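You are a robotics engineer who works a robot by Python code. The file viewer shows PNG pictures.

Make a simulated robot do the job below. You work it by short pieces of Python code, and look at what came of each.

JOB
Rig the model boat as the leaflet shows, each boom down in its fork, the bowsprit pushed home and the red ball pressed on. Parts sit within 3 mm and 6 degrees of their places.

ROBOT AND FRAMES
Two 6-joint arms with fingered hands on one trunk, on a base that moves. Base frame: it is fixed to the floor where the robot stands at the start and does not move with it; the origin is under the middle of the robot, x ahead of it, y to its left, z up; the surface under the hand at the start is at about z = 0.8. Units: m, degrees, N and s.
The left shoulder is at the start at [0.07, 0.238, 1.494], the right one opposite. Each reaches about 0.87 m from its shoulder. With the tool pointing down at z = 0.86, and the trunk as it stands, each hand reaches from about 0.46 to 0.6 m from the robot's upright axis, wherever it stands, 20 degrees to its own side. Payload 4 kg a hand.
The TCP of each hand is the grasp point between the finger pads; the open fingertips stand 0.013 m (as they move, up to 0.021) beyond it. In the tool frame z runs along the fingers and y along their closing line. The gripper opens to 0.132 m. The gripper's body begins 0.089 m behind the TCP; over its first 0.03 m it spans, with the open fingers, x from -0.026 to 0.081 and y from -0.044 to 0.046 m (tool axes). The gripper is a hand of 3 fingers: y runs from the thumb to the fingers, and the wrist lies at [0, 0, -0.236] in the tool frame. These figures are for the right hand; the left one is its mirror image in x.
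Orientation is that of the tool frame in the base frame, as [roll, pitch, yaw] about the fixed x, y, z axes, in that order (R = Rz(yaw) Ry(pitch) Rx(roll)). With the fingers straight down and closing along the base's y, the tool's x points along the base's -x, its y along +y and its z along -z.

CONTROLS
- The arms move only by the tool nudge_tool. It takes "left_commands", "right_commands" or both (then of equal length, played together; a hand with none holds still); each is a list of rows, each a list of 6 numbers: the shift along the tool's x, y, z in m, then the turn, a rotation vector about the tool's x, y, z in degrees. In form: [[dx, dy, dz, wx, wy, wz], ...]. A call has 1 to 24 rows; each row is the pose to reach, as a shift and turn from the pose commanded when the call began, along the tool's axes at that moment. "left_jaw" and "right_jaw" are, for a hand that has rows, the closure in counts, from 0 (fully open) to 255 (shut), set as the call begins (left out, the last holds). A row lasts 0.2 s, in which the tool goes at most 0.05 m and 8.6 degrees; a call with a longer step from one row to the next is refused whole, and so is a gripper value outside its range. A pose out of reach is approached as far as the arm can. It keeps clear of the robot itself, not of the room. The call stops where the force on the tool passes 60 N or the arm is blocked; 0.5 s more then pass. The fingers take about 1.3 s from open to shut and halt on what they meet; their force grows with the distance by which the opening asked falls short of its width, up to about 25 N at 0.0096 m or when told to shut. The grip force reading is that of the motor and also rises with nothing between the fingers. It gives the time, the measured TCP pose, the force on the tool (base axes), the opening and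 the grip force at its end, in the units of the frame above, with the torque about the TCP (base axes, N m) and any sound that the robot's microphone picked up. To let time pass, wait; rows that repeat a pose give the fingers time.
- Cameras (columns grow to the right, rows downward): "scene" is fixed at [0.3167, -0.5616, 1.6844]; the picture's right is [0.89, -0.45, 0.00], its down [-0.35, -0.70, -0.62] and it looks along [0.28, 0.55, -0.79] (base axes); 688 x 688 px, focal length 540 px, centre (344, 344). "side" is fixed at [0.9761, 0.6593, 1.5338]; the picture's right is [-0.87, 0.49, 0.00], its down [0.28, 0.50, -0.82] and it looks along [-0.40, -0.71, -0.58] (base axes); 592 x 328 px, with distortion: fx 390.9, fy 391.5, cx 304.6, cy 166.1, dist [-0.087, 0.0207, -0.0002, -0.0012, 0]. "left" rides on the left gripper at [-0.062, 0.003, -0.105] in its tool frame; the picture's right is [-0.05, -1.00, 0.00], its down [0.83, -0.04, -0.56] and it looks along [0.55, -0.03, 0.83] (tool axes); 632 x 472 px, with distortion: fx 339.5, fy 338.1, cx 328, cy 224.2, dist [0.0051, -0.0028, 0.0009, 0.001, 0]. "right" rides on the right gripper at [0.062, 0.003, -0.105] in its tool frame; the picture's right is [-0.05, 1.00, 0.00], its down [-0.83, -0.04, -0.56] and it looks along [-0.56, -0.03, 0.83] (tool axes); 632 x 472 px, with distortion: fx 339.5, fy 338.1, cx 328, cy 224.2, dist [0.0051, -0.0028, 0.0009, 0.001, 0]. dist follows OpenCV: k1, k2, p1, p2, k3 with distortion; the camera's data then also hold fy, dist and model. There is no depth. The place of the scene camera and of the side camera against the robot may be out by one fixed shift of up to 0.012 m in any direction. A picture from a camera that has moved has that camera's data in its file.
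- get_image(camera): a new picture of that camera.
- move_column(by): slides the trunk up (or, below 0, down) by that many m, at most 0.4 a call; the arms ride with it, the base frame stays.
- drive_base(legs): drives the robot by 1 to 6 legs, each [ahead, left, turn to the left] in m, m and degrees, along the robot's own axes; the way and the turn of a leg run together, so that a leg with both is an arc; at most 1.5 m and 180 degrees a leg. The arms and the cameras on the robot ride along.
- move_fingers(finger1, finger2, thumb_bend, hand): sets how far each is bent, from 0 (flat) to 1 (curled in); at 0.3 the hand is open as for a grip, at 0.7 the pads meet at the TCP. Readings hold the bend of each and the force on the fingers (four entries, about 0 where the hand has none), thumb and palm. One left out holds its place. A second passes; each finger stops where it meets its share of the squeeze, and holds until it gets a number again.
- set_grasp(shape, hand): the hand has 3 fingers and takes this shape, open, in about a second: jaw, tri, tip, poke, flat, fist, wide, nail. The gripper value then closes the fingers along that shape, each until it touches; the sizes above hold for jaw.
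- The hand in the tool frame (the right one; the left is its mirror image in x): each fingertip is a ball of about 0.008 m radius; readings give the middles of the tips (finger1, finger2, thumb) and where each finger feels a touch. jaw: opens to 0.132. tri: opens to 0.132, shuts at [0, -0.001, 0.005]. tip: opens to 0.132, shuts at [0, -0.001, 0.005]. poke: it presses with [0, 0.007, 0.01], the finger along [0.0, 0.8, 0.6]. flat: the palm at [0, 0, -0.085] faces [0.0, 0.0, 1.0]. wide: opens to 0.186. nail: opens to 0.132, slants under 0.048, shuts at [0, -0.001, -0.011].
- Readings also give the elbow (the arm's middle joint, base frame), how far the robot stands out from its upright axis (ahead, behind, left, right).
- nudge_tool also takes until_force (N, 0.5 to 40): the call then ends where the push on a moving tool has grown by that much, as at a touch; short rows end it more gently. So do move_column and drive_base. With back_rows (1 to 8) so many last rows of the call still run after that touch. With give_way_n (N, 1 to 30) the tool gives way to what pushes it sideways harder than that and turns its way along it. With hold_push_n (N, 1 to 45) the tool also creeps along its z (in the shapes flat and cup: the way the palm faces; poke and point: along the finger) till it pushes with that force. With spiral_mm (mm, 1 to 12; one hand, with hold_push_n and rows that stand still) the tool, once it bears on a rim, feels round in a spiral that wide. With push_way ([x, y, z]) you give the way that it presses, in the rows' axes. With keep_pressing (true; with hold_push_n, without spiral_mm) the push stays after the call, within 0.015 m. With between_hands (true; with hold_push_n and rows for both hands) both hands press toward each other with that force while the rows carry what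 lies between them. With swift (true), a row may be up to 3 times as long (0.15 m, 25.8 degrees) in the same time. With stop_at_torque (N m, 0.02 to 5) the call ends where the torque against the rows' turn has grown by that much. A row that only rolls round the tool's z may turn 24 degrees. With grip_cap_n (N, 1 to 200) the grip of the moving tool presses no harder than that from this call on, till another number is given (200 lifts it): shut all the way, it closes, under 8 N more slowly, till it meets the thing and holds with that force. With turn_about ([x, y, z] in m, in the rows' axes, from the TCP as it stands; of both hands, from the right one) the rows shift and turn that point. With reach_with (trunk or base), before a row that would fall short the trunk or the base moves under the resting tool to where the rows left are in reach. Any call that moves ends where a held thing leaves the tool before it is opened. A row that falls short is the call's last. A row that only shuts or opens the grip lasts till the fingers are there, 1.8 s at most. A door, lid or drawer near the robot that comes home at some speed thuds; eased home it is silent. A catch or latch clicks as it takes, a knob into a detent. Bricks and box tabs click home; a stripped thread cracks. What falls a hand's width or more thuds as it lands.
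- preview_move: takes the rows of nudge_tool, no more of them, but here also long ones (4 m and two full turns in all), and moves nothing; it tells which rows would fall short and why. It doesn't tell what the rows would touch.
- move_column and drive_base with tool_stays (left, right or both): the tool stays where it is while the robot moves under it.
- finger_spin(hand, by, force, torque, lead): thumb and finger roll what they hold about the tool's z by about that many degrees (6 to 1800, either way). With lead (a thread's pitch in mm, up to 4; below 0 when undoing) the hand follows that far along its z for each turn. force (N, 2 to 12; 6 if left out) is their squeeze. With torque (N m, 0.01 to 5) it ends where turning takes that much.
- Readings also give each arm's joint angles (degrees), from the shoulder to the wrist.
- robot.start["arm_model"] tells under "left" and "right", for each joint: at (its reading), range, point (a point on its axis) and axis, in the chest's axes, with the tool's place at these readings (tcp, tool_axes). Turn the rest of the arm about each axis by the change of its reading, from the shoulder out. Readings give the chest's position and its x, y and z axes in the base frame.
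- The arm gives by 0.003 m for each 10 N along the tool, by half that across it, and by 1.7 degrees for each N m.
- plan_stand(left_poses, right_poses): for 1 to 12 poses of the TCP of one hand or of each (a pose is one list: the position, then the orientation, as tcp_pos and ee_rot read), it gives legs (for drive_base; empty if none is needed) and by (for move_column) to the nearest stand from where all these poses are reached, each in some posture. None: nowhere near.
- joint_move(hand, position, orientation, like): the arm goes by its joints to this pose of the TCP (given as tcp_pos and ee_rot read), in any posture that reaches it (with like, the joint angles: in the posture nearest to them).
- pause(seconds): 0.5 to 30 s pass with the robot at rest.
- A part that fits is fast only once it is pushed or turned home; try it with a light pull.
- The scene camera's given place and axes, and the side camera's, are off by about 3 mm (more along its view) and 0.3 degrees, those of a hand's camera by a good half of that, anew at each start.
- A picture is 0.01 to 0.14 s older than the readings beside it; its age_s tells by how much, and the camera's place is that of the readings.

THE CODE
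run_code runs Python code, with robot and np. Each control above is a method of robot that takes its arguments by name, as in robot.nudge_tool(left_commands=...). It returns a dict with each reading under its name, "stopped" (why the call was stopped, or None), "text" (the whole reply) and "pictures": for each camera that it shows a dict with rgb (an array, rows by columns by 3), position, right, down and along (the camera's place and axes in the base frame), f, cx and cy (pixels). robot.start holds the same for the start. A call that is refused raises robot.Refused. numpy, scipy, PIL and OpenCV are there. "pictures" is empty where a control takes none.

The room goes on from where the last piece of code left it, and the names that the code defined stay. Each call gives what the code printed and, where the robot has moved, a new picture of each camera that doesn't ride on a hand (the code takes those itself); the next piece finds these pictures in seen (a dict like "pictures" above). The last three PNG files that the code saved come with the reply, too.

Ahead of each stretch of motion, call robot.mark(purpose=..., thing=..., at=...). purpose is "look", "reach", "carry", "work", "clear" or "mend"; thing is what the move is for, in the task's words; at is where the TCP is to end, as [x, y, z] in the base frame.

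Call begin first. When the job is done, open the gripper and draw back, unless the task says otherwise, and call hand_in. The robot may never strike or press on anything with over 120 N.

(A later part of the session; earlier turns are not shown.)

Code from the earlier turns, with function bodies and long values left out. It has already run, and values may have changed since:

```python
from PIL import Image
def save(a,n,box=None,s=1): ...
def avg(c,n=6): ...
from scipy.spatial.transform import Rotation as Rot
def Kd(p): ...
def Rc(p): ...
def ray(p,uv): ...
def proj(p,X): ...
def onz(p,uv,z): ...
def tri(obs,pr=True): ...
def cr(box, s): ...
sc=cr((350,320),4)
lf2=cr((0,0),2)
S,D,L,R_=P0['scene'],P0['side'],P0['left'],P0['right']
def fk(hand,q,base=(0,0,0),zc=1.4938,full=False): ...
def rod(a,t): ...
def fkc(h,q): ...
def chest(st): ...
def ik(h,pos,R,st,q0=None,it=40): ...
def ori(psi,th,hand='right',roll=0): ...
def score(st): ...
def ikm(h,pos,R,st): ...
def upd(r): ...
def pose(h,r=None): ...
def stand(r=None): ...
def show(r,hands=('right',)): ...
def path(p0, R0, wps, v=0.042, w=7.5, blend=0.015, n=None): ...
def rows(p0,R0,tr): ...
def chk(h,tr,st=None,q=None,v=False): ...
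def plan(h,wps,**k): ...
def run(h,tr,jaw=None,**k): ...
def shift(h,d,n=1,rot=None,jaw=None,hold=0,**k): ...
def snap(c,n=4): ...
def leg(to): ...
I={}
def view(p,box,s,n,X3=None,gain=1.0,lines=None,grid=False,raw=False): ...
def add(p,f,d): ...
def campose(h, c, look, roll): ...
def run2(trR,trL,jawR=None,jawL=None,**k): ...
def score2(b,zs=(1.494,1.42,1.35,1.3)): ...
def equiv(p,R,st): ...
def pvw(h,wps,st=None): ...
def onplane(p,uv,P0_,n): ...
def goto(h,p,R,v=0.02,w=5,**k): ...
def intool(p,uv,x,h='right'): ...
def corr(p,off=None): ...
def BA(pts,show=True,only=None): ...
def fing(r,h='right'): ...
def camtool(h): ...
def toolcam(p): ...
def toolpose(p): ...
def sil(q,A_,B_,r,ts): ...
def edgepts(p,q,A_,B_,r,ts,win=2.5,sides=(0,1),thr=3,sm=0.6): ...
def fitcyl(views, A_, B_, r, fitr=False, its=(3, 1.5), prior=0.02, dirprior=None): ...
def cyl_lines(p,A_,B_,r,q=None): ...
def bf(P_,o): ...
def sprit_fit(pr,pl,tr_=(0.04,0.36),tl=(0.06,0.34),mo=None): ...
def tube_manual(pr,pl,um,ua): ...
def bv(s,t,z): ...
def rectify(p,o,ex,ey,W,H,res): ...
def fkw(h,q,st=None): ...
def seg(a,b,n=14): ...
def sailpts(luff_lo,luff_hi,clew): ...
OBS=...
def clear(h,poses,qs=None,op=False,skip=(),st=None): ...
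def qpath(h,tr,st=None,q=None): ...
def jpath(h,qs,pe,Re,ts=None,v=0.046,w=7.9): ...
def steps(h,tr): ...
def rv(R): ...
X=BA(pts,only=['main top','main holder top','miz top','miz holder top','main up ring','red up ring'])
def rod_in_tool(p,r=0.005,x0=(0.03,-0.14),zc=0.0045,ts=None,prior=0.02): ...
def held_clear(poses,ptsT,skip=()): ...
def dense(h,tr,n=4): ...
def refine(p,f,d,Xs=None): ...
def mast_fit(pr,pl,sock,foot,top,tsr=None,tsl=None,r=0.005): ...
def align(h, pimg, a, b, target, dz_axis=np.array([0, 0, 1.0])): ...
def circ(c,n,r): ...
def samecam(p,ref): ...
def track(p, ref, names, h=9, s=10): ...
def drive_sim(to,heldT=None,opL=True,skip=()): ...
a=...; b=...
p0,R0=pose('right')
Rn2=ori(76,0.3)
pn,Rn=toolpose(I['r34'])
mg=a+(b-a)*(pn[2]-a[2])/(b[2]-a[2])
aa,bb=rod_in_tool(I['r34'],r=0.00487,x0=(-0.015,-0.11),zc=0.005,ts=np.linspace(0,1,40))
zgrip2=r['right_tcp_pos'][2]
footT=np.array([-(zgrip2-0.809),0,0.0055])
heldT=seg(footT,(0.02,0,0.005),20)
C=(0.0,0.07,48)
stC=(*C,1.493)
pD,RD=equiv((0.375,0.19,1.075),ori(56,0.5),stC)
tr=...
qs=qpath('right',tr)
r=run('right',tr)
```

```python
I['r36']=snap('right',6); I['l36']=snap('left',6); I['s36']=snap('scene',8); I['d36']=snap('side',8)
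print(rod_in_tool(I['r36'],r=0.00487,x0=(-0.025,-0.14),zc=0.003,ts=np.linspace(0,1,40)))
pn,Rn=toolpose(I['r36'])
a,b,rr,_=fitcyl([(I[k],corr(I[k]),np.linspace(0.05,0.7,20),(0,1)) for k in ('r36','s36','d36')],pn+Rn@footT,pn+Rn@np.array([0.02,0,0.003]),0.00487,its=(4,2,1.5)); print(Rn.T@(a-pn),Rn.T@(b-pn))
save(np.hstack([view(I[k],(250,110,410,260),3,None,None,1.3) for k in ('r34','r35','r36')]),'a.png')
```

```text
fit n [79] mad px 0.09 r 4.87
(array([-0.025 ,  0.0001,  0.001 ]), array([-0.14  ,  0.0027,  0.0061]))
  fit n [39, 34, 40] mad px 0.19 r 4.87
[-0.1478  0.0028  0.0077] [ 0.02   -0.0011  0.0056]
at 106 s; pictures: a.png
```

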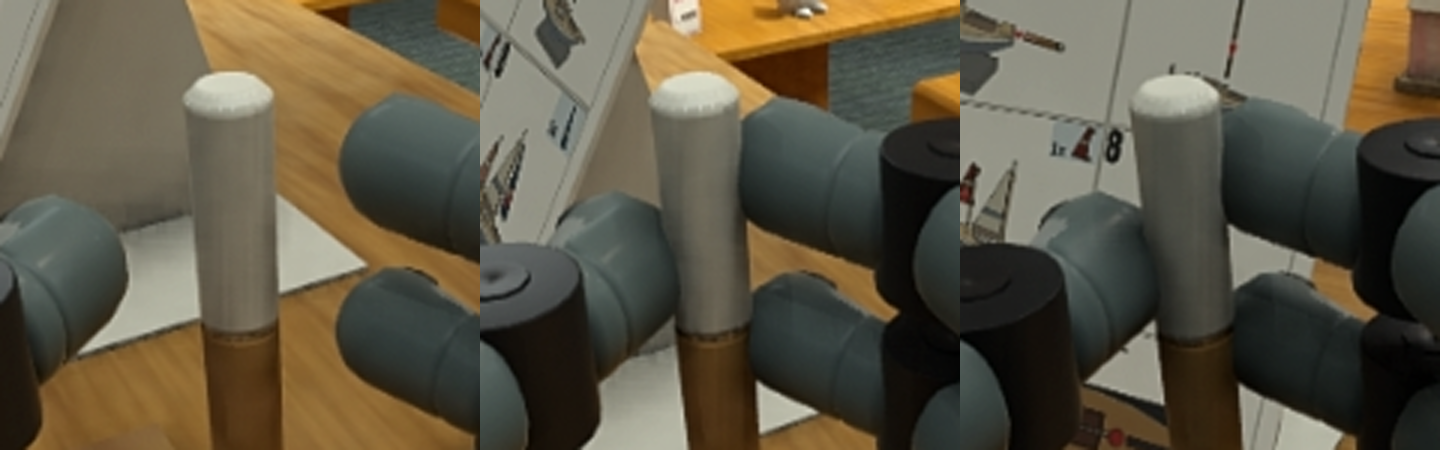

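```python
r=shift('right',(0,0,0),grip_cap_n=5,jaw=255); fing(r)
r=upd(robot.drive_base(legs=[leg(C)])); show(r,('right','left')); fing(r)
I['r37']=snap('right',6); I['l37']=snap('left',8)
print(rod_in_tool(I['r37'],r=0.00487,x0=(-0.025,-0.14),zc=0.003,ts=np.linspace(0,1,40)))
save(np.hstack([view(I[k],(250,110,410,260),3,None,None,1.3) for k in ('r35','r36','r37')]),'a.png')
view(I['r37'],(0,0,632,472),2,'b.png',list(X.values()),1.3); view(I['l37'],(0,0,632,472),2,'c.png',list(X.values()),1.2)
```

```text
t 106.2 stopped: None base [0.1365, -0.2192, 32.2] chest z 1.4915
  right [0.5297, -0.2062, 1.0752] [151.5, -89.6, 68.8] F [1.2, -0.1, 0.7] M [0.01, 0.01, 0.0] w 0.0038 g 6.7 q [-49.9, -1.6, 0.0, 109.3, -18.2, 31.3, 104.4]
  tips [[0.0121, 0.01, 0.006], [-0.0124, 0.0095, 0.0043], [-0.0001, -0.012, 0.0045]] touch [[0.0109, 0.0049, 0.0039], [-0.0118, 0.0045, 0.0043], [0.0006, -0.0051, 0.0032]] ff [4.2, 3.4, 0.0, 0.1, 7.2, 0.0] bend [0.69, 0.68, 0.68]
t 108.5 stopped: None base [0.0017, 0.0722, 48.3] chest z 1.4932
  right [0.3705, 0.1894, 1.0752] [168.2, -89.6, 68.4] F [0.1, -0.2, 0.5] M [0.0, -0.05, 0.01] w 0.0043 g 4.8 q [-49.8, -1.6, 0.0, 109.4, -18.3, 31.2, 104.5]
  left [0.2052, 0.3061, 1.0876] [0.5, 71.0, -21.0] F [0.0, -0.2, 0.7] M [0.03, 0.01, 0.03] w 0.1319 g 0.0 q [-23.1, -3.7, 0.0, 84.8, 112.8, -82.2, -33.7]
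  tips [[0.0121, 0.01, 0.006], [-0.0117, 0.0102, 0.005], [-0.0001, -0.012, 0.0045]] touch [[0.0112, 0.0036, 0.0044], [-0.0115, 0.005, 0.0047], [0.0002, -0.0051, 0.0026]] ff [3.1, 2.5, 0.1, 0.0, 5.3, 0.1] bend [0.69, 0.68, 0.68]
  fit n [78] mad px 0.14 r 4.87
(array([-0.025 ,  0.    ,  0.0027]), array([-0.14  ,  0.0038, -0.0015]))
at 109 s; pictures: scene, side, a.png, b.png, c.png
```

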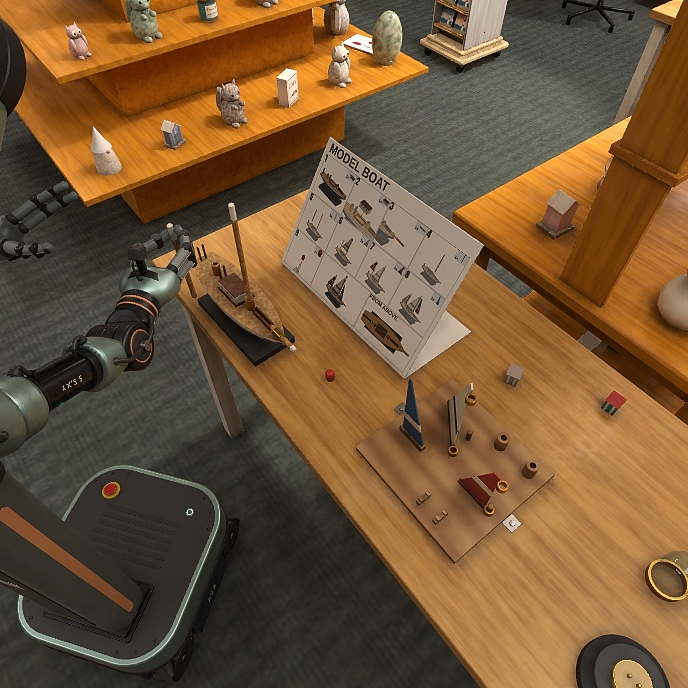

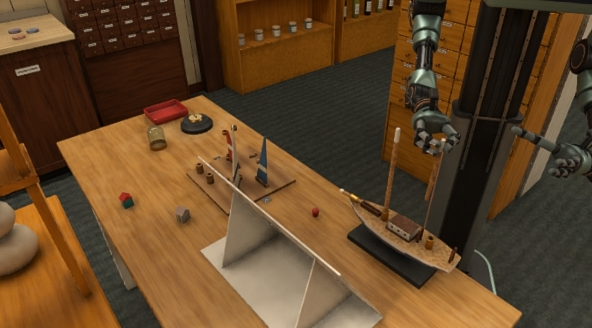

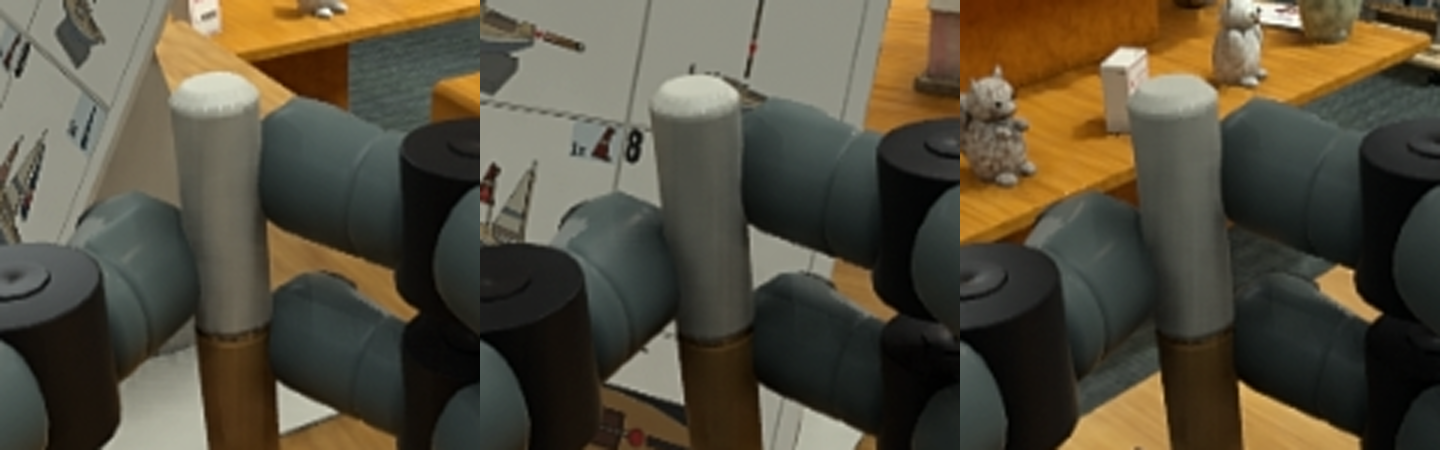

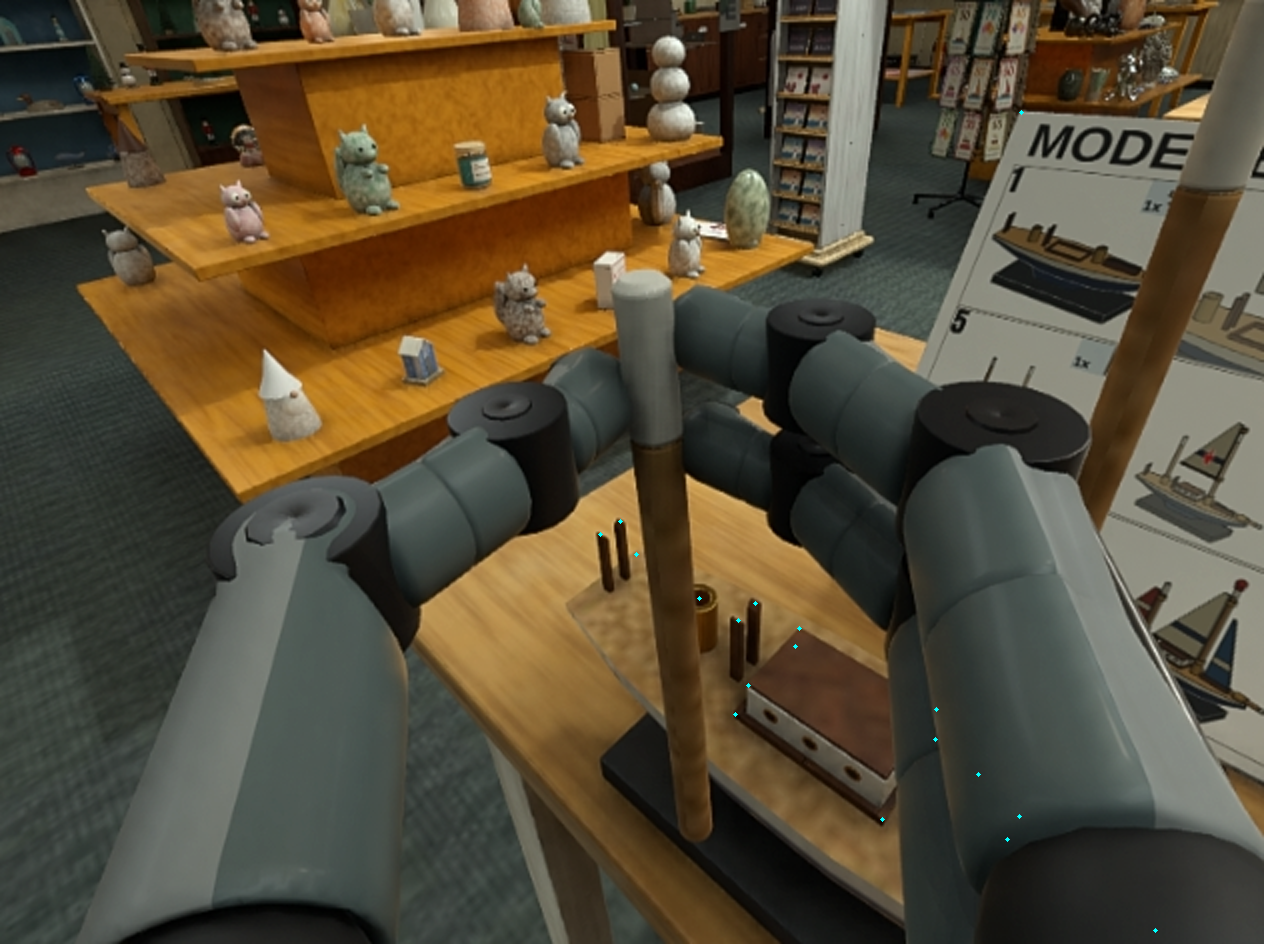

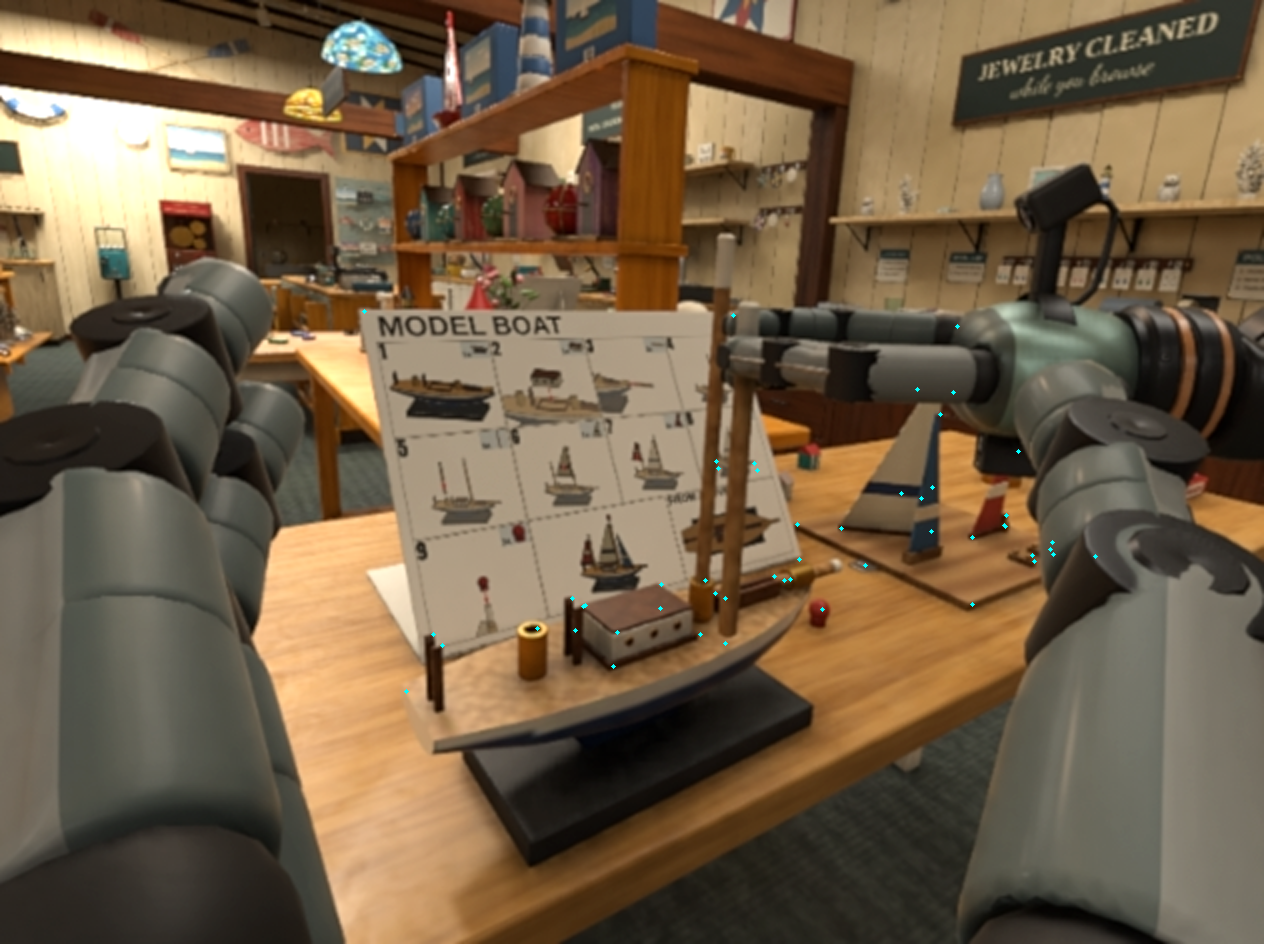

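```python
print({k:np.round(v,4).tolist() for k,v in X.items()})
print(list(I.keys()))
Image.fromarray(np.hstack([I['r37']['rgb'],I['l37']['rgb']])).save('a.png')
```

```text
{'board corner near-left': [0.5339, -0.1737, 0.808], 'board corner far right': [0.8149, -0.3725, 0.8071], 'board corner far left': [0.7687, -0.1282, 0.808], 'screwL': [0.6485, -0.138, 0.8039], 'screwR': [0.7007, -0.4066, 0.8039], 'main top': [0.7753, -0.3494, 1.0584], 'miz top': [0.7636, -0.2861, 0.9782], 'main holder top': [0.776, -0.3494, 0.8376], 'miz holder top': [0.7643, -0.2853, 0.8378], 'jib top': [0.6203, -0.1838, 0.9797], 'sprit tip': [0.6007, -0.3642, 0.825], 'main low ring': [0.6793, -0.2588, 0.8198], 'main up ring': [0.6799, -0.2602, 0.99], 'red up ring': [0.6742, -0.3747, 0.9149], 'red low ring': [0.6738, -0.3755, 0.8151], 'red peg top': [0.674, -0.3739, 0.8312], 'red boom end': [0.6616, -0.308, 0.8127], 'main boom end': [0.7327, -0.1679, 0.8128], 'ball': [0.559, -0.0147, 0.8146], 'sock main': [0.4691, 0.156, 0.9094], 'sock miz': [0.4406, 0.2768, 0.9094], 'stern c': [0.4494, 0.3479, 0.8779], 'frame1': [0.4857, 0.1807, 0.8837], 'frame2': [0.4713, 0.2453, 0.8858], 'frame3': [0.4434, 0.1707, 0.8852], 'stand1': [0.5329, 0.0992, 0.815], 'frame4': [0.4278, 0.2346, 0.8846], 'forkA1': [0.4342, 0.3335, 0.919], 'forkA2': [0.4214, 0.3303, 0.9196], 'forkM1': [0.4527, 0.2529, 0.919], 'forkM2': [0.441, 0.25, 0.919], 'cab a': [0.9537, -0.1771, 0.8223], 'cab b': [0.9888, -0.1916, 0.8219], 'cab c': [1.0111, -0.1356, 0.8233], 'cab d': [0.9765, -0.1215, 0.8225], 'leaf TR': [0.8333, -0.0501, 1.0634], 'leaf TL': [0.7451, 0.3603, 1.065], 'leaf BR': [0.6909, -0.0799, 0.7994], 'tubeA': [0.4884, 0.074, 0.8897], 'slotAN': [0.4673, 0.1403, 0.8945], 'slotAF': [0.4784, 0.1426, 0.893], 'slotFN': [0.4805, 0.0849, 0.8943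], 'slotFF': [0.4915, 0.0867, 0.8929], 'roofAF': [0.4675, 0.2407, 0.9049], 'roofAN': [0.4314, 0.2315, 0.9039], 'roofFF': [0.4824, 0.1822, 0.9037], 'lugA': [0.5904, -0.3496, 0.8219], 'lugB': [0.5827, -0.3104, 0.8221], 'stepA': [0.5861, -0.3507, 0.8168], 'stepB': [0.5786, -0.3113, 0.817], 'board corner near-right': [0.5813, -0.4161, 0.8093]}
['r1', 'r2', 'l2', 's2', 'r3', 'r4', 'r5', 'l5', 'r6', 'l6', 'r7', 'r8', 'l8', 'r9', 'l9', 'r10', 'l10', 'r11', 'l11', 'r12', 'r13', 'r14', 'r15', 'l15', 'r16', 'l16', 'r17', 'l17', 'r18', 'l18', 'r19', 'l19', 'r20', 'r21', 'r22', 'l22', 'r23', 'l23', 'r24', 'l24', 's24', 'd24', 'r25', 'r26', 'r27', 'r28', 'l28', 's28', 'd28', 'r29', 'l29', 'r30', 'l30', 'r31', 'l31', 'r32', 'l32', 'r33', 'r34', 'r35', 'r36', 'l36', 's36', 'd36', 'r37', 'l37']
at 109 s; pictures: a.png
```

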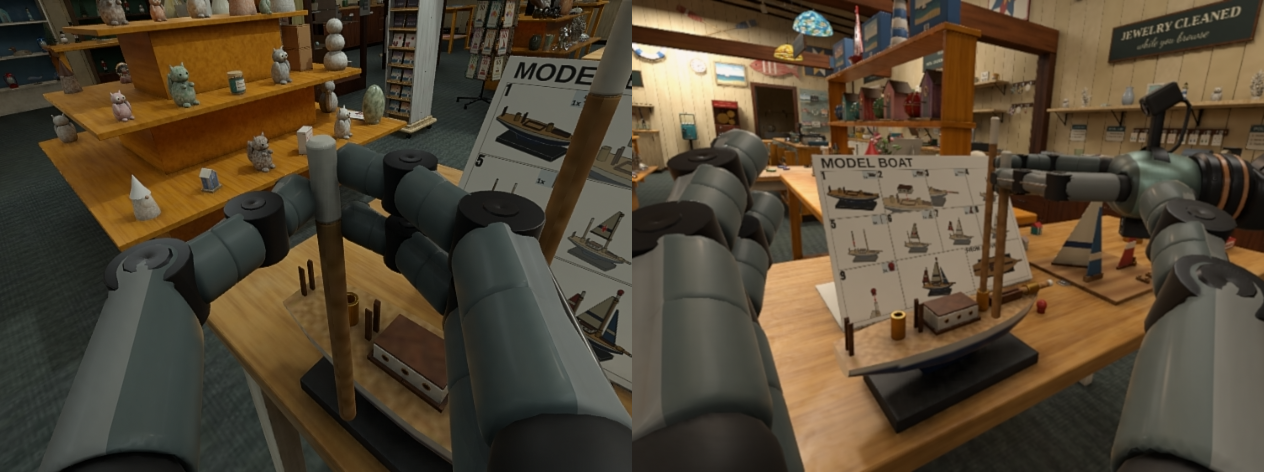

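```python
nm=['sock main','sock miz','forkA1','forkA2','forkM1','forkM2','roofAF','roofAN','roofFF','ball','leaf TL','frame1','frame2','frame3','frame4','stern c']
view(I['r37'],(270,230,470,420),5,'a.png',[X[k] for k in nm],gain=1.8)
view(I['l37'],(190,240,430,400),5,'b.png',[X[k] for k in nm],gain=1.4)
```

```text
at 109 s; pictures: a.png, b.png
```

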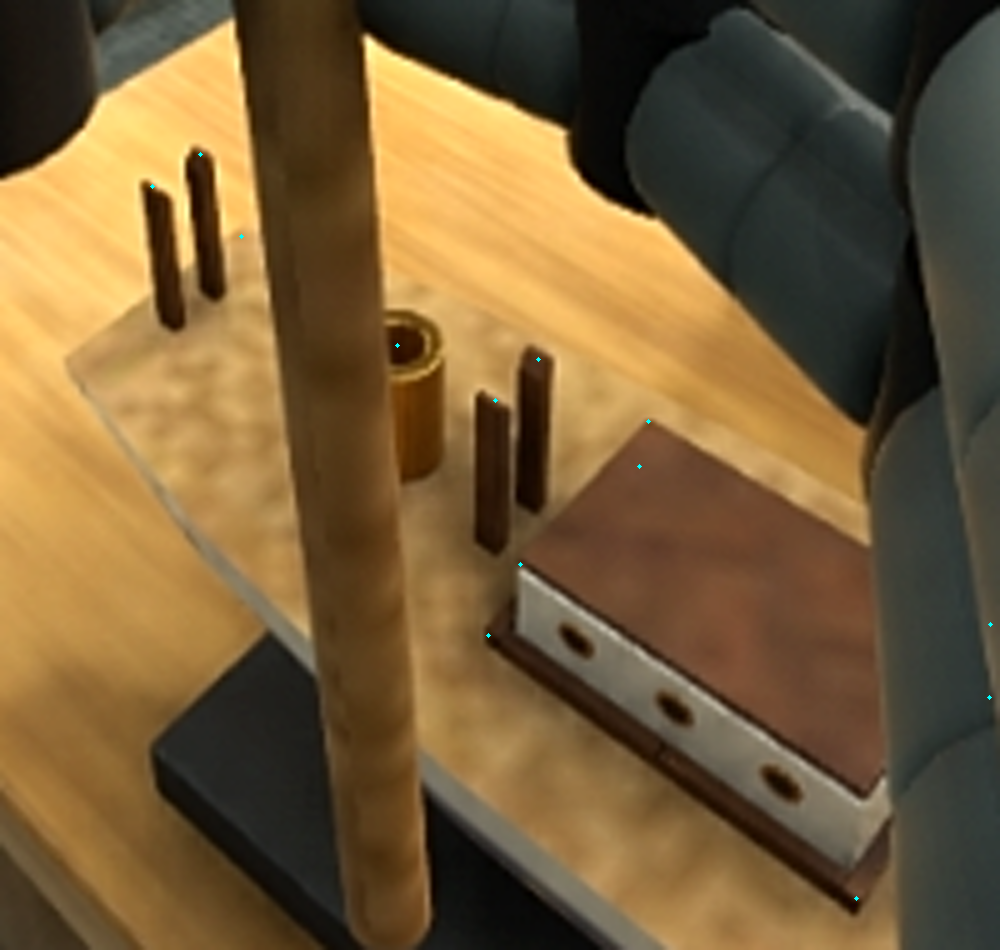

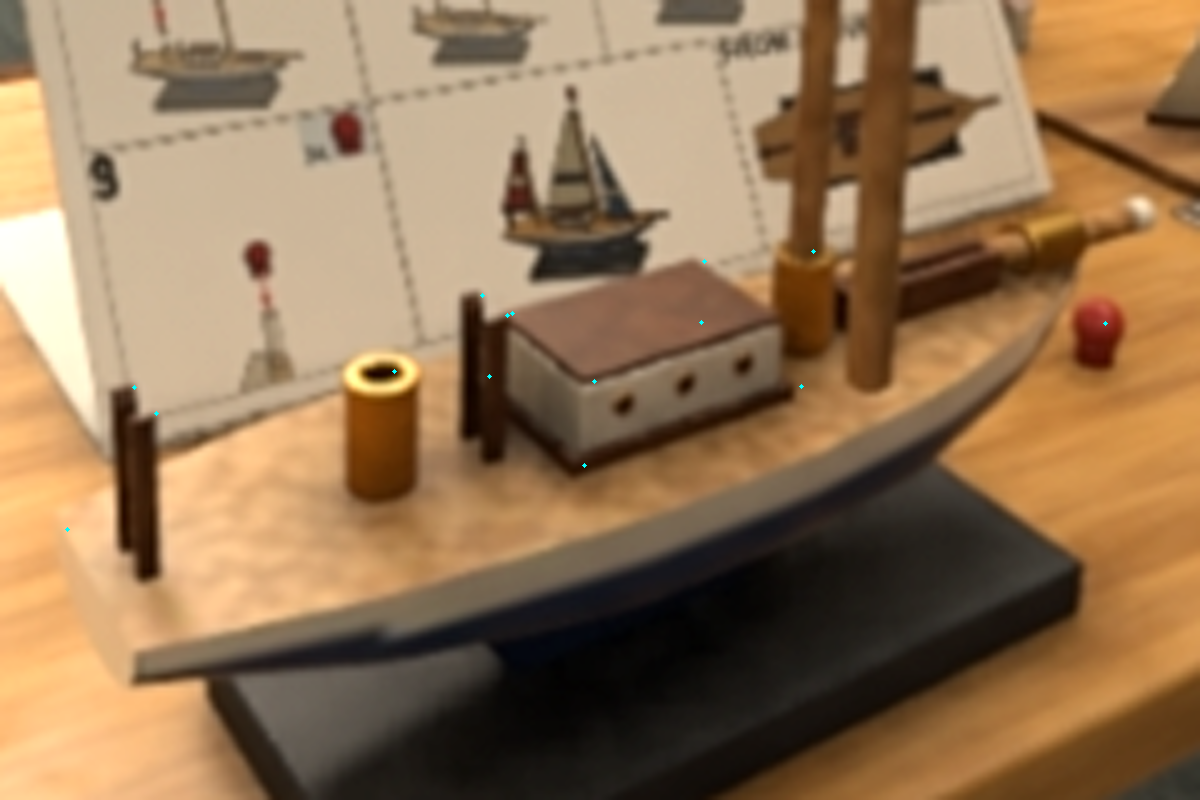

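```python
refine(I['l37'],cr((190,240),5),{'sock miz':(381,372),'forkA1':(122,389),'forkA2':(145,416),'forkM1':(470,295),'forkM2':(494,318),'roofAN':(583,380),'roofFF':(694,260),'ball':(1098,323),'sock main':(804,251)})
refine(I['r37'],cr((270,230),5),{'sock miz':(403,345),'forkA1':(200,152),'forkA2':(153,187),'forkM1':(538,358),'forkM2':(494,399),'roofAF':(650,421),'roofAN':(519,564),'frame4':(487,637)})
sockZ=np.array([0.4406,0.2766,0.9092])
pt,Rt=toolpose(I['r37']); print(pt,pose('right')[0])
foot=pt+Rt@np.array([-0.148,0.0035,0.003]); top=pt+Rt@np.array([0.021,-0.001,0.004])
a,b=mast_fit(I['r37'],I['l37'],sockZ,foot,top,tsr=np.r_[np.linspace(0.04,0.66,25),np.linspace(0.9,0.96,4)],tsl=np.linspace(0.05,0.7,30),r=0.00487)
print(Rt.T@(a-pt),Rt.T@(b-pt))
A1=view(I['r37'],(270,120,400,440),3,None,gain=1.8,lines=cyl_lines(I['r37'],a,b,0.00487)+[circ(a,b-a,0.00487),circ(b,b-a,0.00487)])
A2=view(I['l37'],(320,130,420,330),5,None,gain=1.4,lines=cyl_lines(I['l37'],a,b,0.00487)+[circ(a,b-a,0.00487),circ(b,b-a,0.00487)])
Image.fromarray(np.hstack([A1,A2[:960]])).save('a.png')
```

```text
refine left [ 1.81 -0.2   0.19] [-0.02  0.12  0.05] res [ 0.3  0.  -0.  -0.1 -0.4 -0.3  0.2  0.1  0.4 -0.4  0.   0.4  0.   0.3 -0.2  0.  -0.1 -0. ]
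  refine right [0.09 0.06 0.12] [-0.   -0.03 -0.03] res [-1.1 -0.   0.1  0.4 -0.2 -0.3  0.1  0.1  0.2  0.2 -0.3 -0.1  0.2  0.1  0.3 -0.3]
[0.3709 0.1904 1.0743] [0.3705 0.1894 1.0752]
  fit n [57, 56] mad px 0.16 r 4.87
  foot-sock [-66.04 -88.21  17.17] lean deg [-1.28  1.49]
[-0.148   0.0039  0.0013] [ 0.021  -0.0014  0.0018]
at 109 s; pictures: a.png
```

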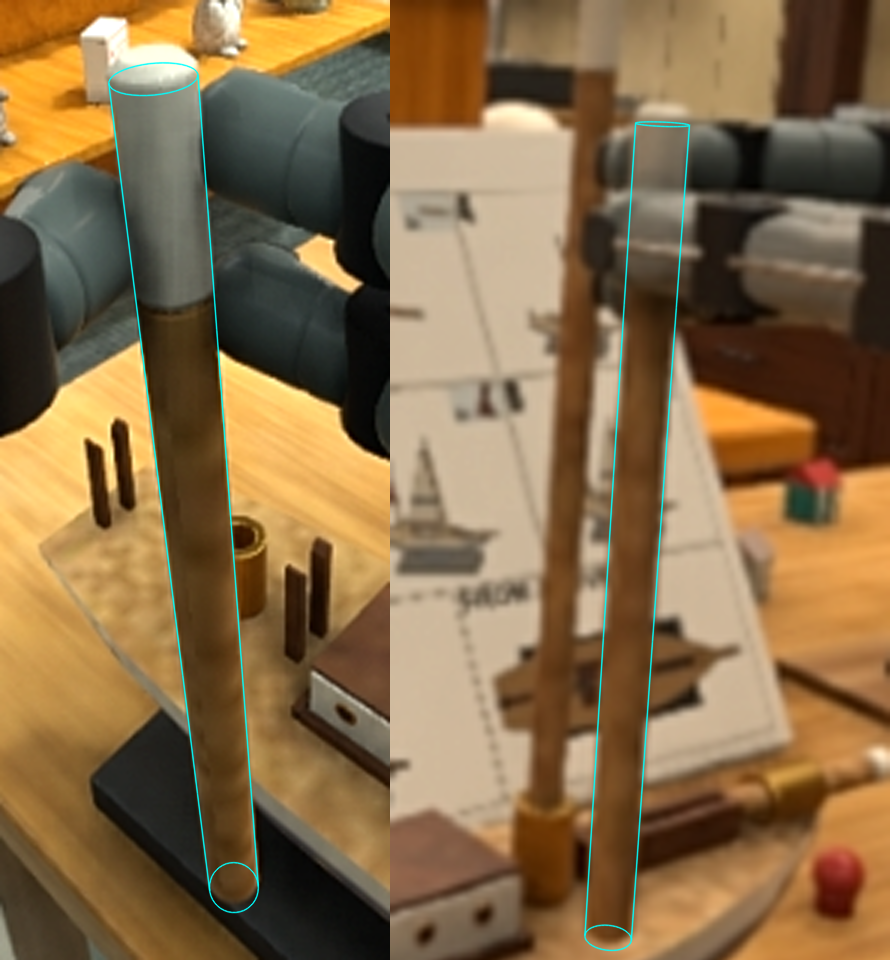

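```python
dp,w=align('right',I['r37'],a,b,sockZ+np.array([0,0,0.006])); print(dp,w)
p0,R0=pose('right'); R1=Rot.from_rotvec(np.radians(w+np.array([0,0,-1.5]))).as_matrix()@R0; p1=p0+dp
tr=plan('right',[(p0+dp*np.array([0.75,0.75,0.1]),R1),(p1,R1)],v=0.03,blend=0.01)
qs=qpath('right',tr); chk('right',tr); clear('right',tr,qs,skip=('boat',)); print(pvw('right',tr)); print([np.round(p,4) for p,R in tr])
```

```text
[ 0.0694  0.0844 -0.0111] [ 1.4887  1.2812 -0.    ]
right 5 margins [7, 7, 6, 6, 6] maxstep 5 q end [-33.  -3.   0. 101. -22.  23. 110.] elbow [ 0.1156 -0.1299  1.2076] wrist [0.3047 0.0799 1.0638]
  clear mm {'mainmast': (27, 2, 4)}
every row is in reach
[array([0.3797, 0.2005, 1.075 ]), array([0.398 , 0.2228, 1.0746]), array([0.4162, 0.245 , 1.0739]), array([0.4338, 0.2664, 1.0675]), array([0.4399, 0.2738, 1.0641])]
at 109 s; pictures: scene, side
```

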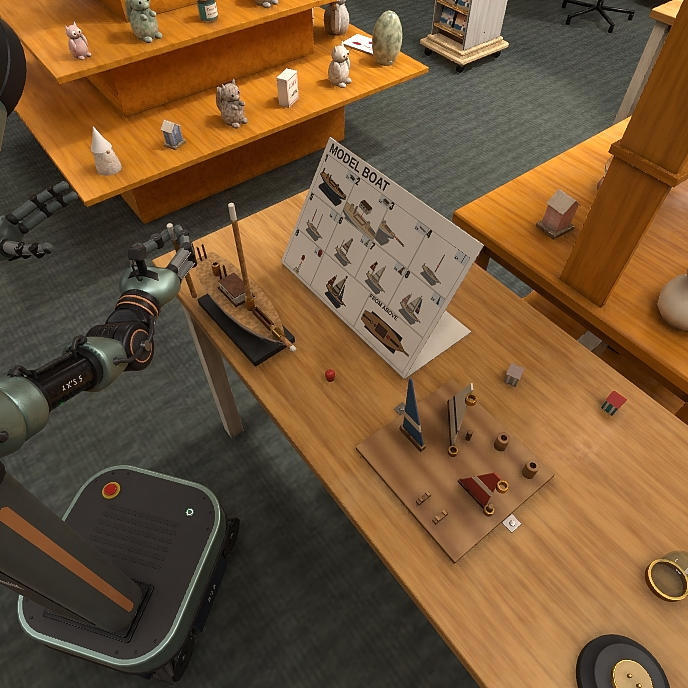

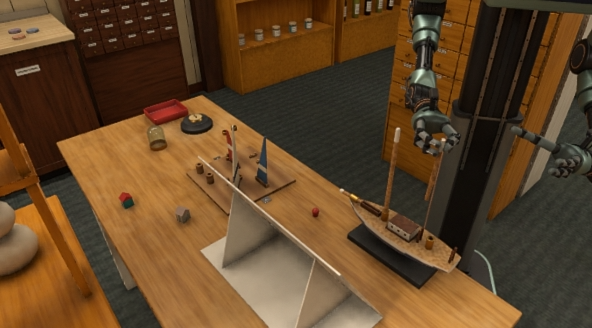

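```python
robot.mark(purpose='carry',thing='short mast',at=[0.440,0.274,1.029])
r=run('right',tr)
I['r38']=snap('right',2); I['l38']=snap('left',2)
samecam(I['l38'],I['l37']); track(I['l38'],I['l37'],['forkA1','forkA2','forkM1','forkM2','roofAN','roofFF','ball','frame4','sock main'])
view(I['r38'],(270,300,470,472),5,'a.png',[X[k] for k in nm],gain=1.8)
view(I['l38'],(200,250,350,370),8,'b.png',[X[k] for k in nm],gain=1.4)
```

```text
t 110.2 stopped: None base [0.0015, 0.0726, 48.3] chest z 1.492
  right [0.4378, 0.276, 1.064] [-87.7, -88.3, -37.2] F [0.6, 0.7, -0.8] M [-0.01, -0.01, 0.03] w 0.0043 g 5.1 q [-32.0, -3.5, 0.0, 100.8, -22.6, 22.5, 109.8]
  tracked ['forkA1', 'forkA2', 'forkM1', 'forkM2', 'roofAN', 'roofFF', 'ball', 'frame4', 'sock main']
  refine left [ 0.07 -0.24 -0.2 ] [ 0.03 -0.01  0.  ] res [-0.1  0.  -0.2 -0.   0.1  0.   0.1 -0.1  0.1  0.1  0.1 -0.1 -0.1  0.   0.1  0.  -0.  -0. ]
at 110 s; pictures: scene, side, a.png, b.png
```

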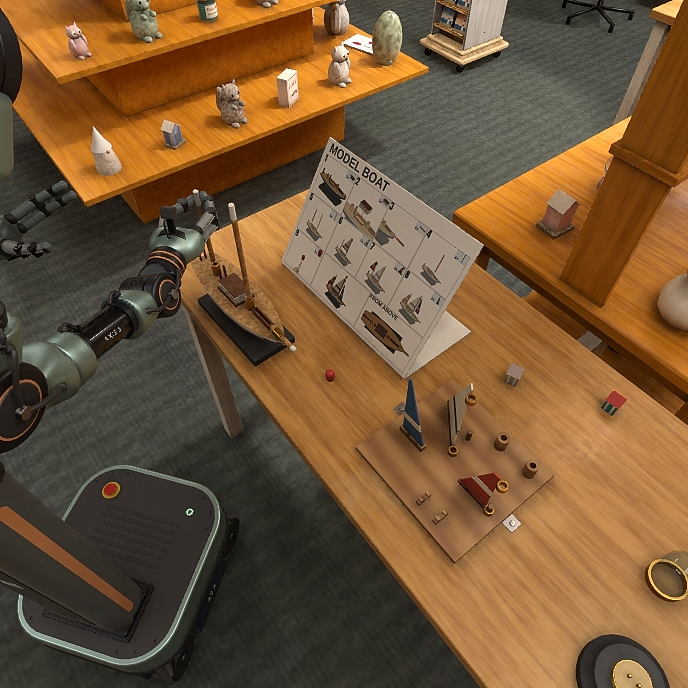

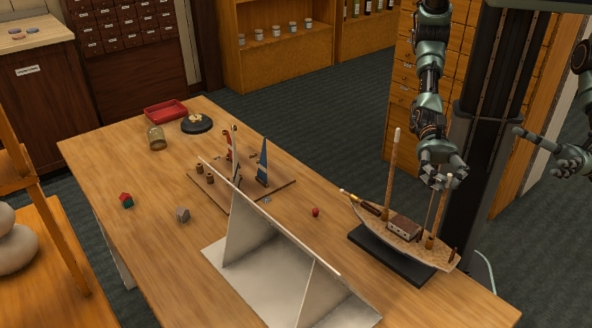

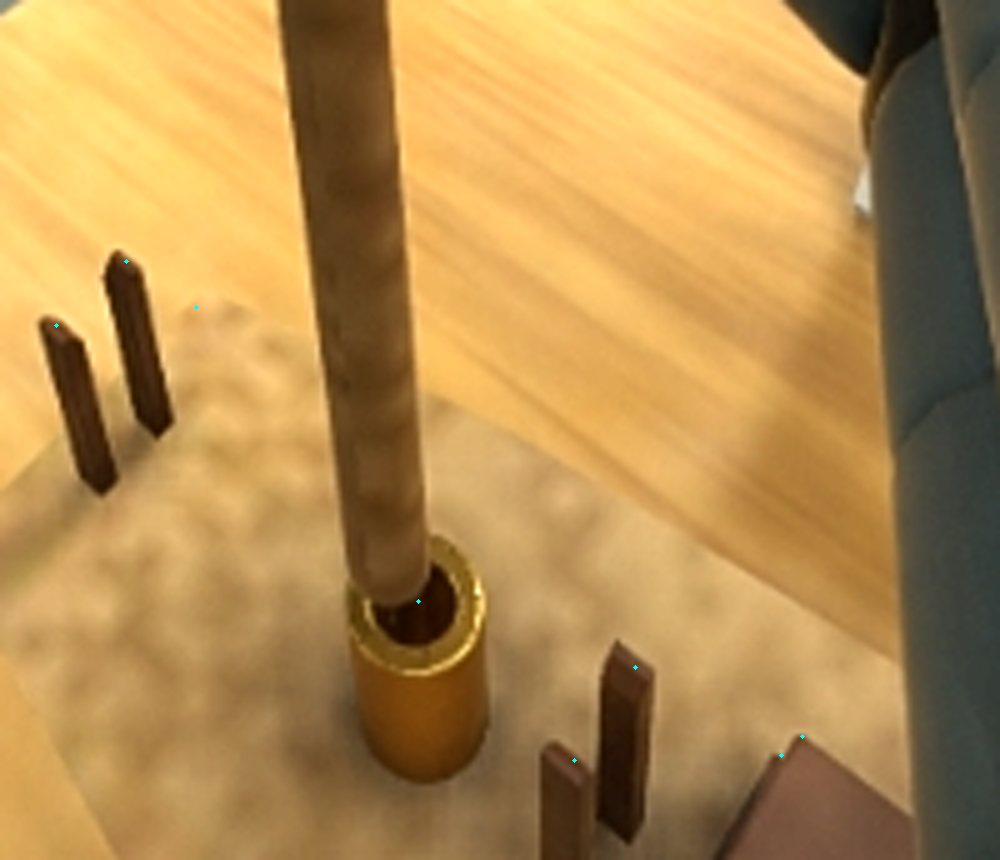

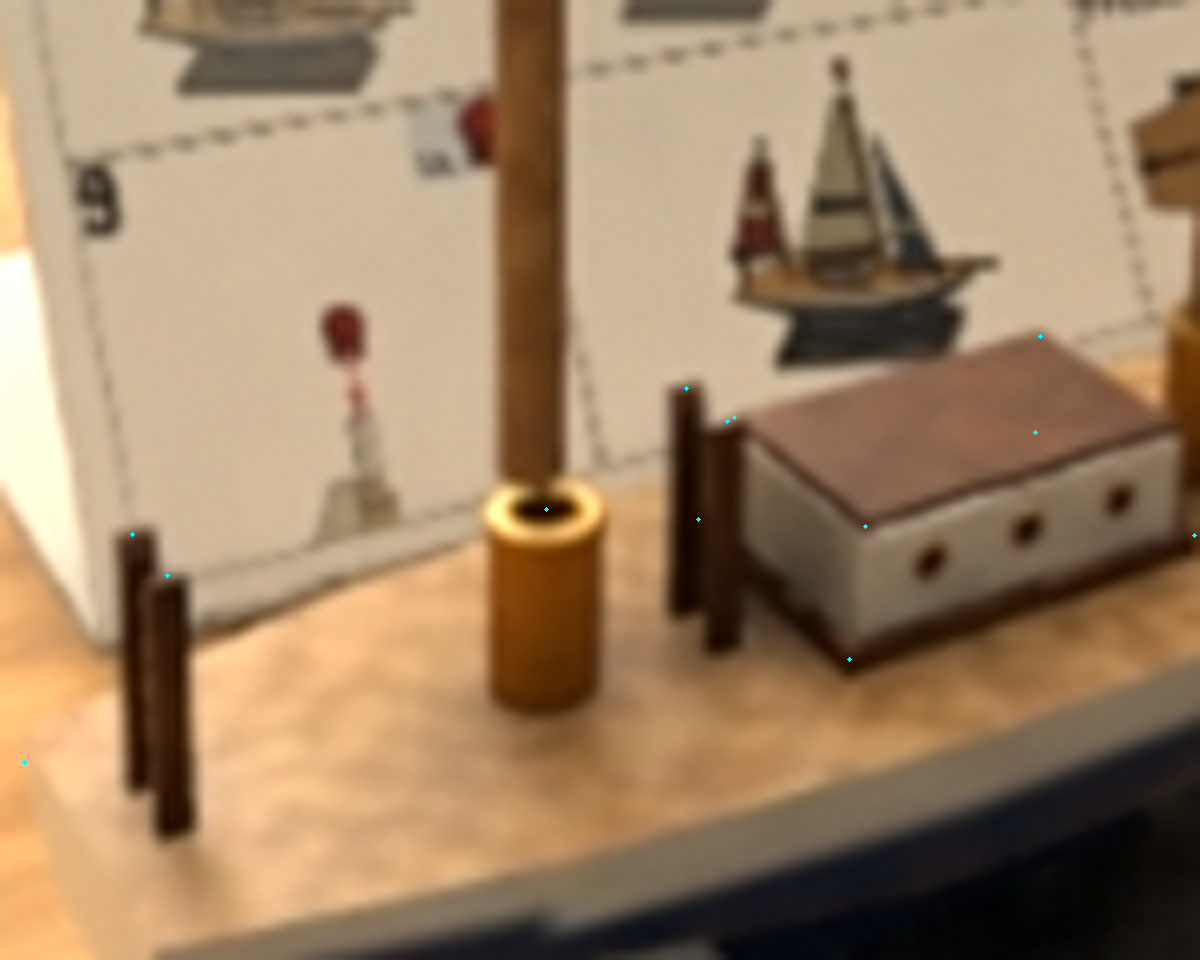

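```python
refine(I['r38'],cr((270,300),5),{'sock miz':(416,602),'forkA1':(122,260),'forkA2':(57,326),'forkM1':(630,664),'forkM2':(568,759),'roofAF':(802,736)})
pt,Rt=toolpose(I['r38'])
foot=pt+Rt@np.array([-0.148,0.0039,0.0013]); top=pt+Rt@np.array([0.021,-0.0014,0.0018])
a,b=mast_fit(I['r38'],I['l38'],sockZ,foot,top,tsr=np.r_[np.linspace(0.04,0.66,25),np.linspace(0.9,0.96,4)],tsl=np.linspace(0.05,0.7,30),r=0.00487)
print(Rt.T@(a-pt),Rt.T@(b-pt))
sl=[circ(sockZ,(0,0,1),0.0052),circ(sockZ,(0,0,1),0.00835)]
A1=view(I['r38'],(310,340,400,470),7,None,gain=1.8,lines=cyl_lines(I['r38'],a,b,0.00487)+[circ(a,b-a,0.00487)]+sl)
A2=view(I['l38'],(235,260,305,351),10,None,gain=1.4,lines=cyl_lines(I['l38'],a,b,0.00487)+[circ(a,b-a,0.00487)]+sl)
Image.fromarray(np.hstack([A1,A2[:910]])).save('a.png')
print(align('right',I['r38'],a,b,sockZ+np.array([0,0,0.003])))
```

```text
refine right [ 0.35  0.01 -0.19] [ 0.02 -0.    0.01] res [-0.2 -0.2  0.4  0.1 -0.7 -0.2  0.3  0.6  0.5  0.1 -0.7 -0.2]
  fit n [58, 60] mad px 0.12 r 4.87
  foot-sock [-1.74  2.64  4.86] lean deg [-0.12  0.22]
[-0.148   0.0039  0.0018] [ 0.021  -0.0015  0.0025]
(array([ 0.0021, -0.0032, -0.0019]), array([ 0.2165,  0.121 , -0.    ]))
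at 110 s; pictures: a.png
```

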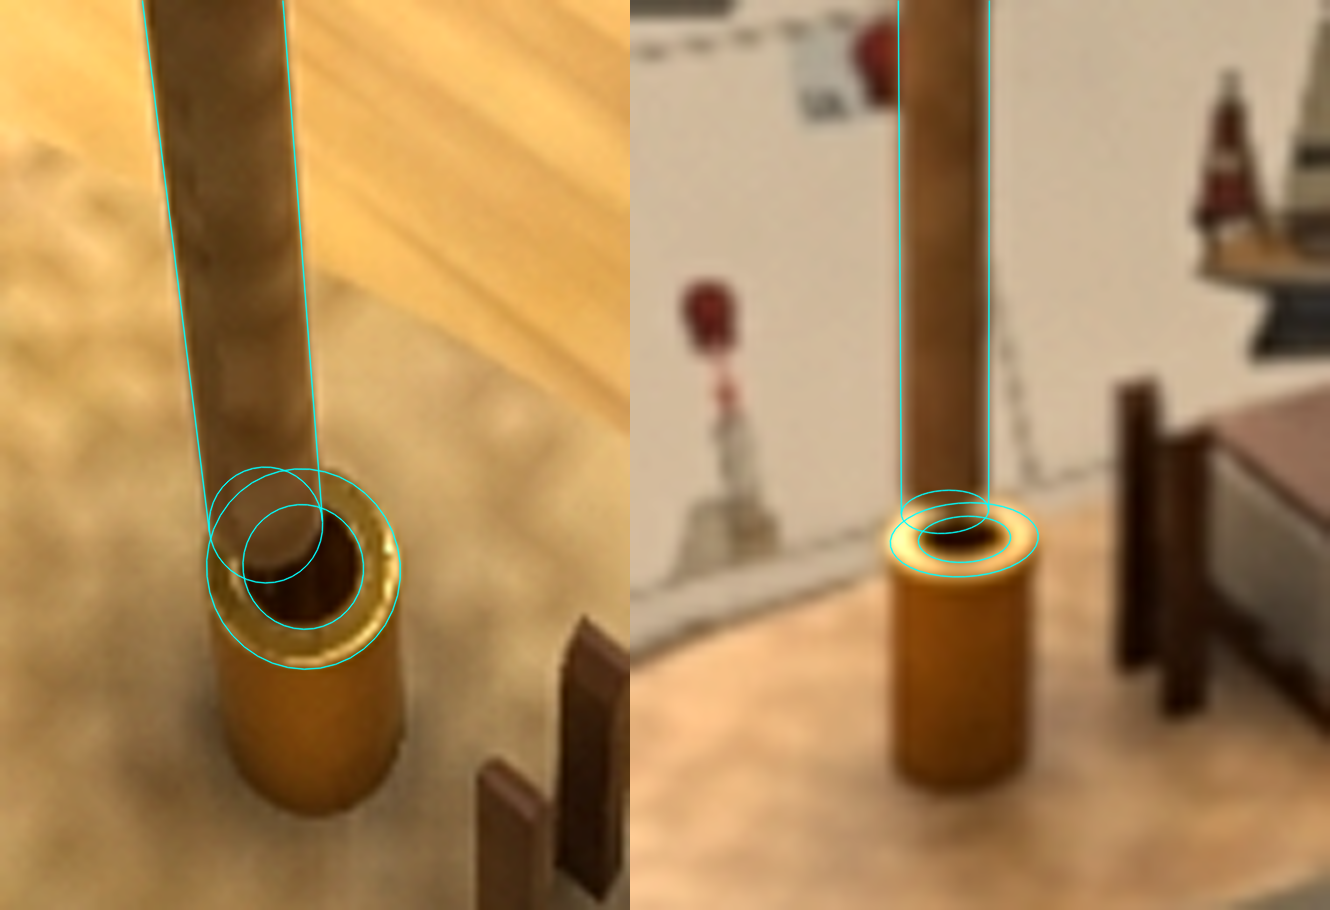

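```python
r=shift('right',(0.0021,-0.0032,-0.003),n=1,rot=(0.2,0.12,0))
I['r39']=snap('right',2); I['l39']=snap('left',2)
samecam(I['l39'],I['l38']); track(I['l39'],I['l38'],['forkA1','forkA2','forkM1','forkM2','roofAN','roofFF','ball','frame4','sock main'])
I['r39']['d']=I['r38']['d'].copy(); track(I['r39'],I['r38'],['forkA1','forkA2','forkM1','forkM2','roofAF'])
pt,Rt=toolpose(I['r39'])
foot=pt+Rt@np.array([-0.148,0.0039,0.0018]); top=pt+Rt@np.array([0.021,-0.0014,0.0025])
a,b=mast_fit(I['r39'],I['l39'],sockZ,foot,top,tsr=np.r_[np.linspace(0.06,0.66,25),np.linspace(0.9,0.96,4)],tsl=np.linspace(0.07,0.7,30),r=0.00487)
print(Rt.T@(a-pt),Rt.T@(b-pt))
A1=view(I['r39'],(310,340,400,470),7,None,gain=1.8,lines=cyl_lines(I['r39'],a,b,0.00487)+sl)
A2=view(I['l39'],(235,260,305,351),10,None,gain=1.4,lines=cyl_lines(I['l39'],a,b,0.00487)+sl)
Image.fromarray(np.hstack([A1,A2[:910]])).save('a.png')
```

```text
t 110.8 stopped: None base [0.0015, 0.0726, 48.3] chest z 1.492
  right [0.4412, 0.2717, 1.0588] [-88.5, -88.3, -36.4] F [0.0, -0.4, -0.5] M [0.01, 0.0, 0.0] w 0.0043 g 5.0 q [-32.1, -2.7, 0.0, 100.3, -21.1, 22.9, 108.9]
  tracked ['forkA1', 'forkA2', 'forkM1', 'forkM2', 'roofAN', 'roofFF', 'ball', 'frame4', 'sock main']
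  refine left [-0.05 -0.18 -0.13] [ 0.02 -0.    0.  ] res [-0.1 -0.  -0.1 -0.  -0.1  0.  -0.   0.   0.1 -0.1  0.  -0.   0.  -0.1  0.1  0.   0.   0.1]
  tracked ['forkA1', 'forkA2', 'forkM1', 'forkM2', 'roofAF']
  refine right [-0.57  0.29  0.43] [-0.03 -0.05 -0.03] res [-0.   0.2  0.   0.2  0.1 -0.  -0.3 -0.2  0.1 -0.1]
  fit n [58, 59] mad px 0.11 r 4.87
  foot-sock [ 0.22 -1.25  2.09] lean deg [-0.12  0.21]
[-0.148   0.004   0.0017] [ 0.021  -0.0015  0.0021]
at 111 s; pictures: scene, side, a.png
```

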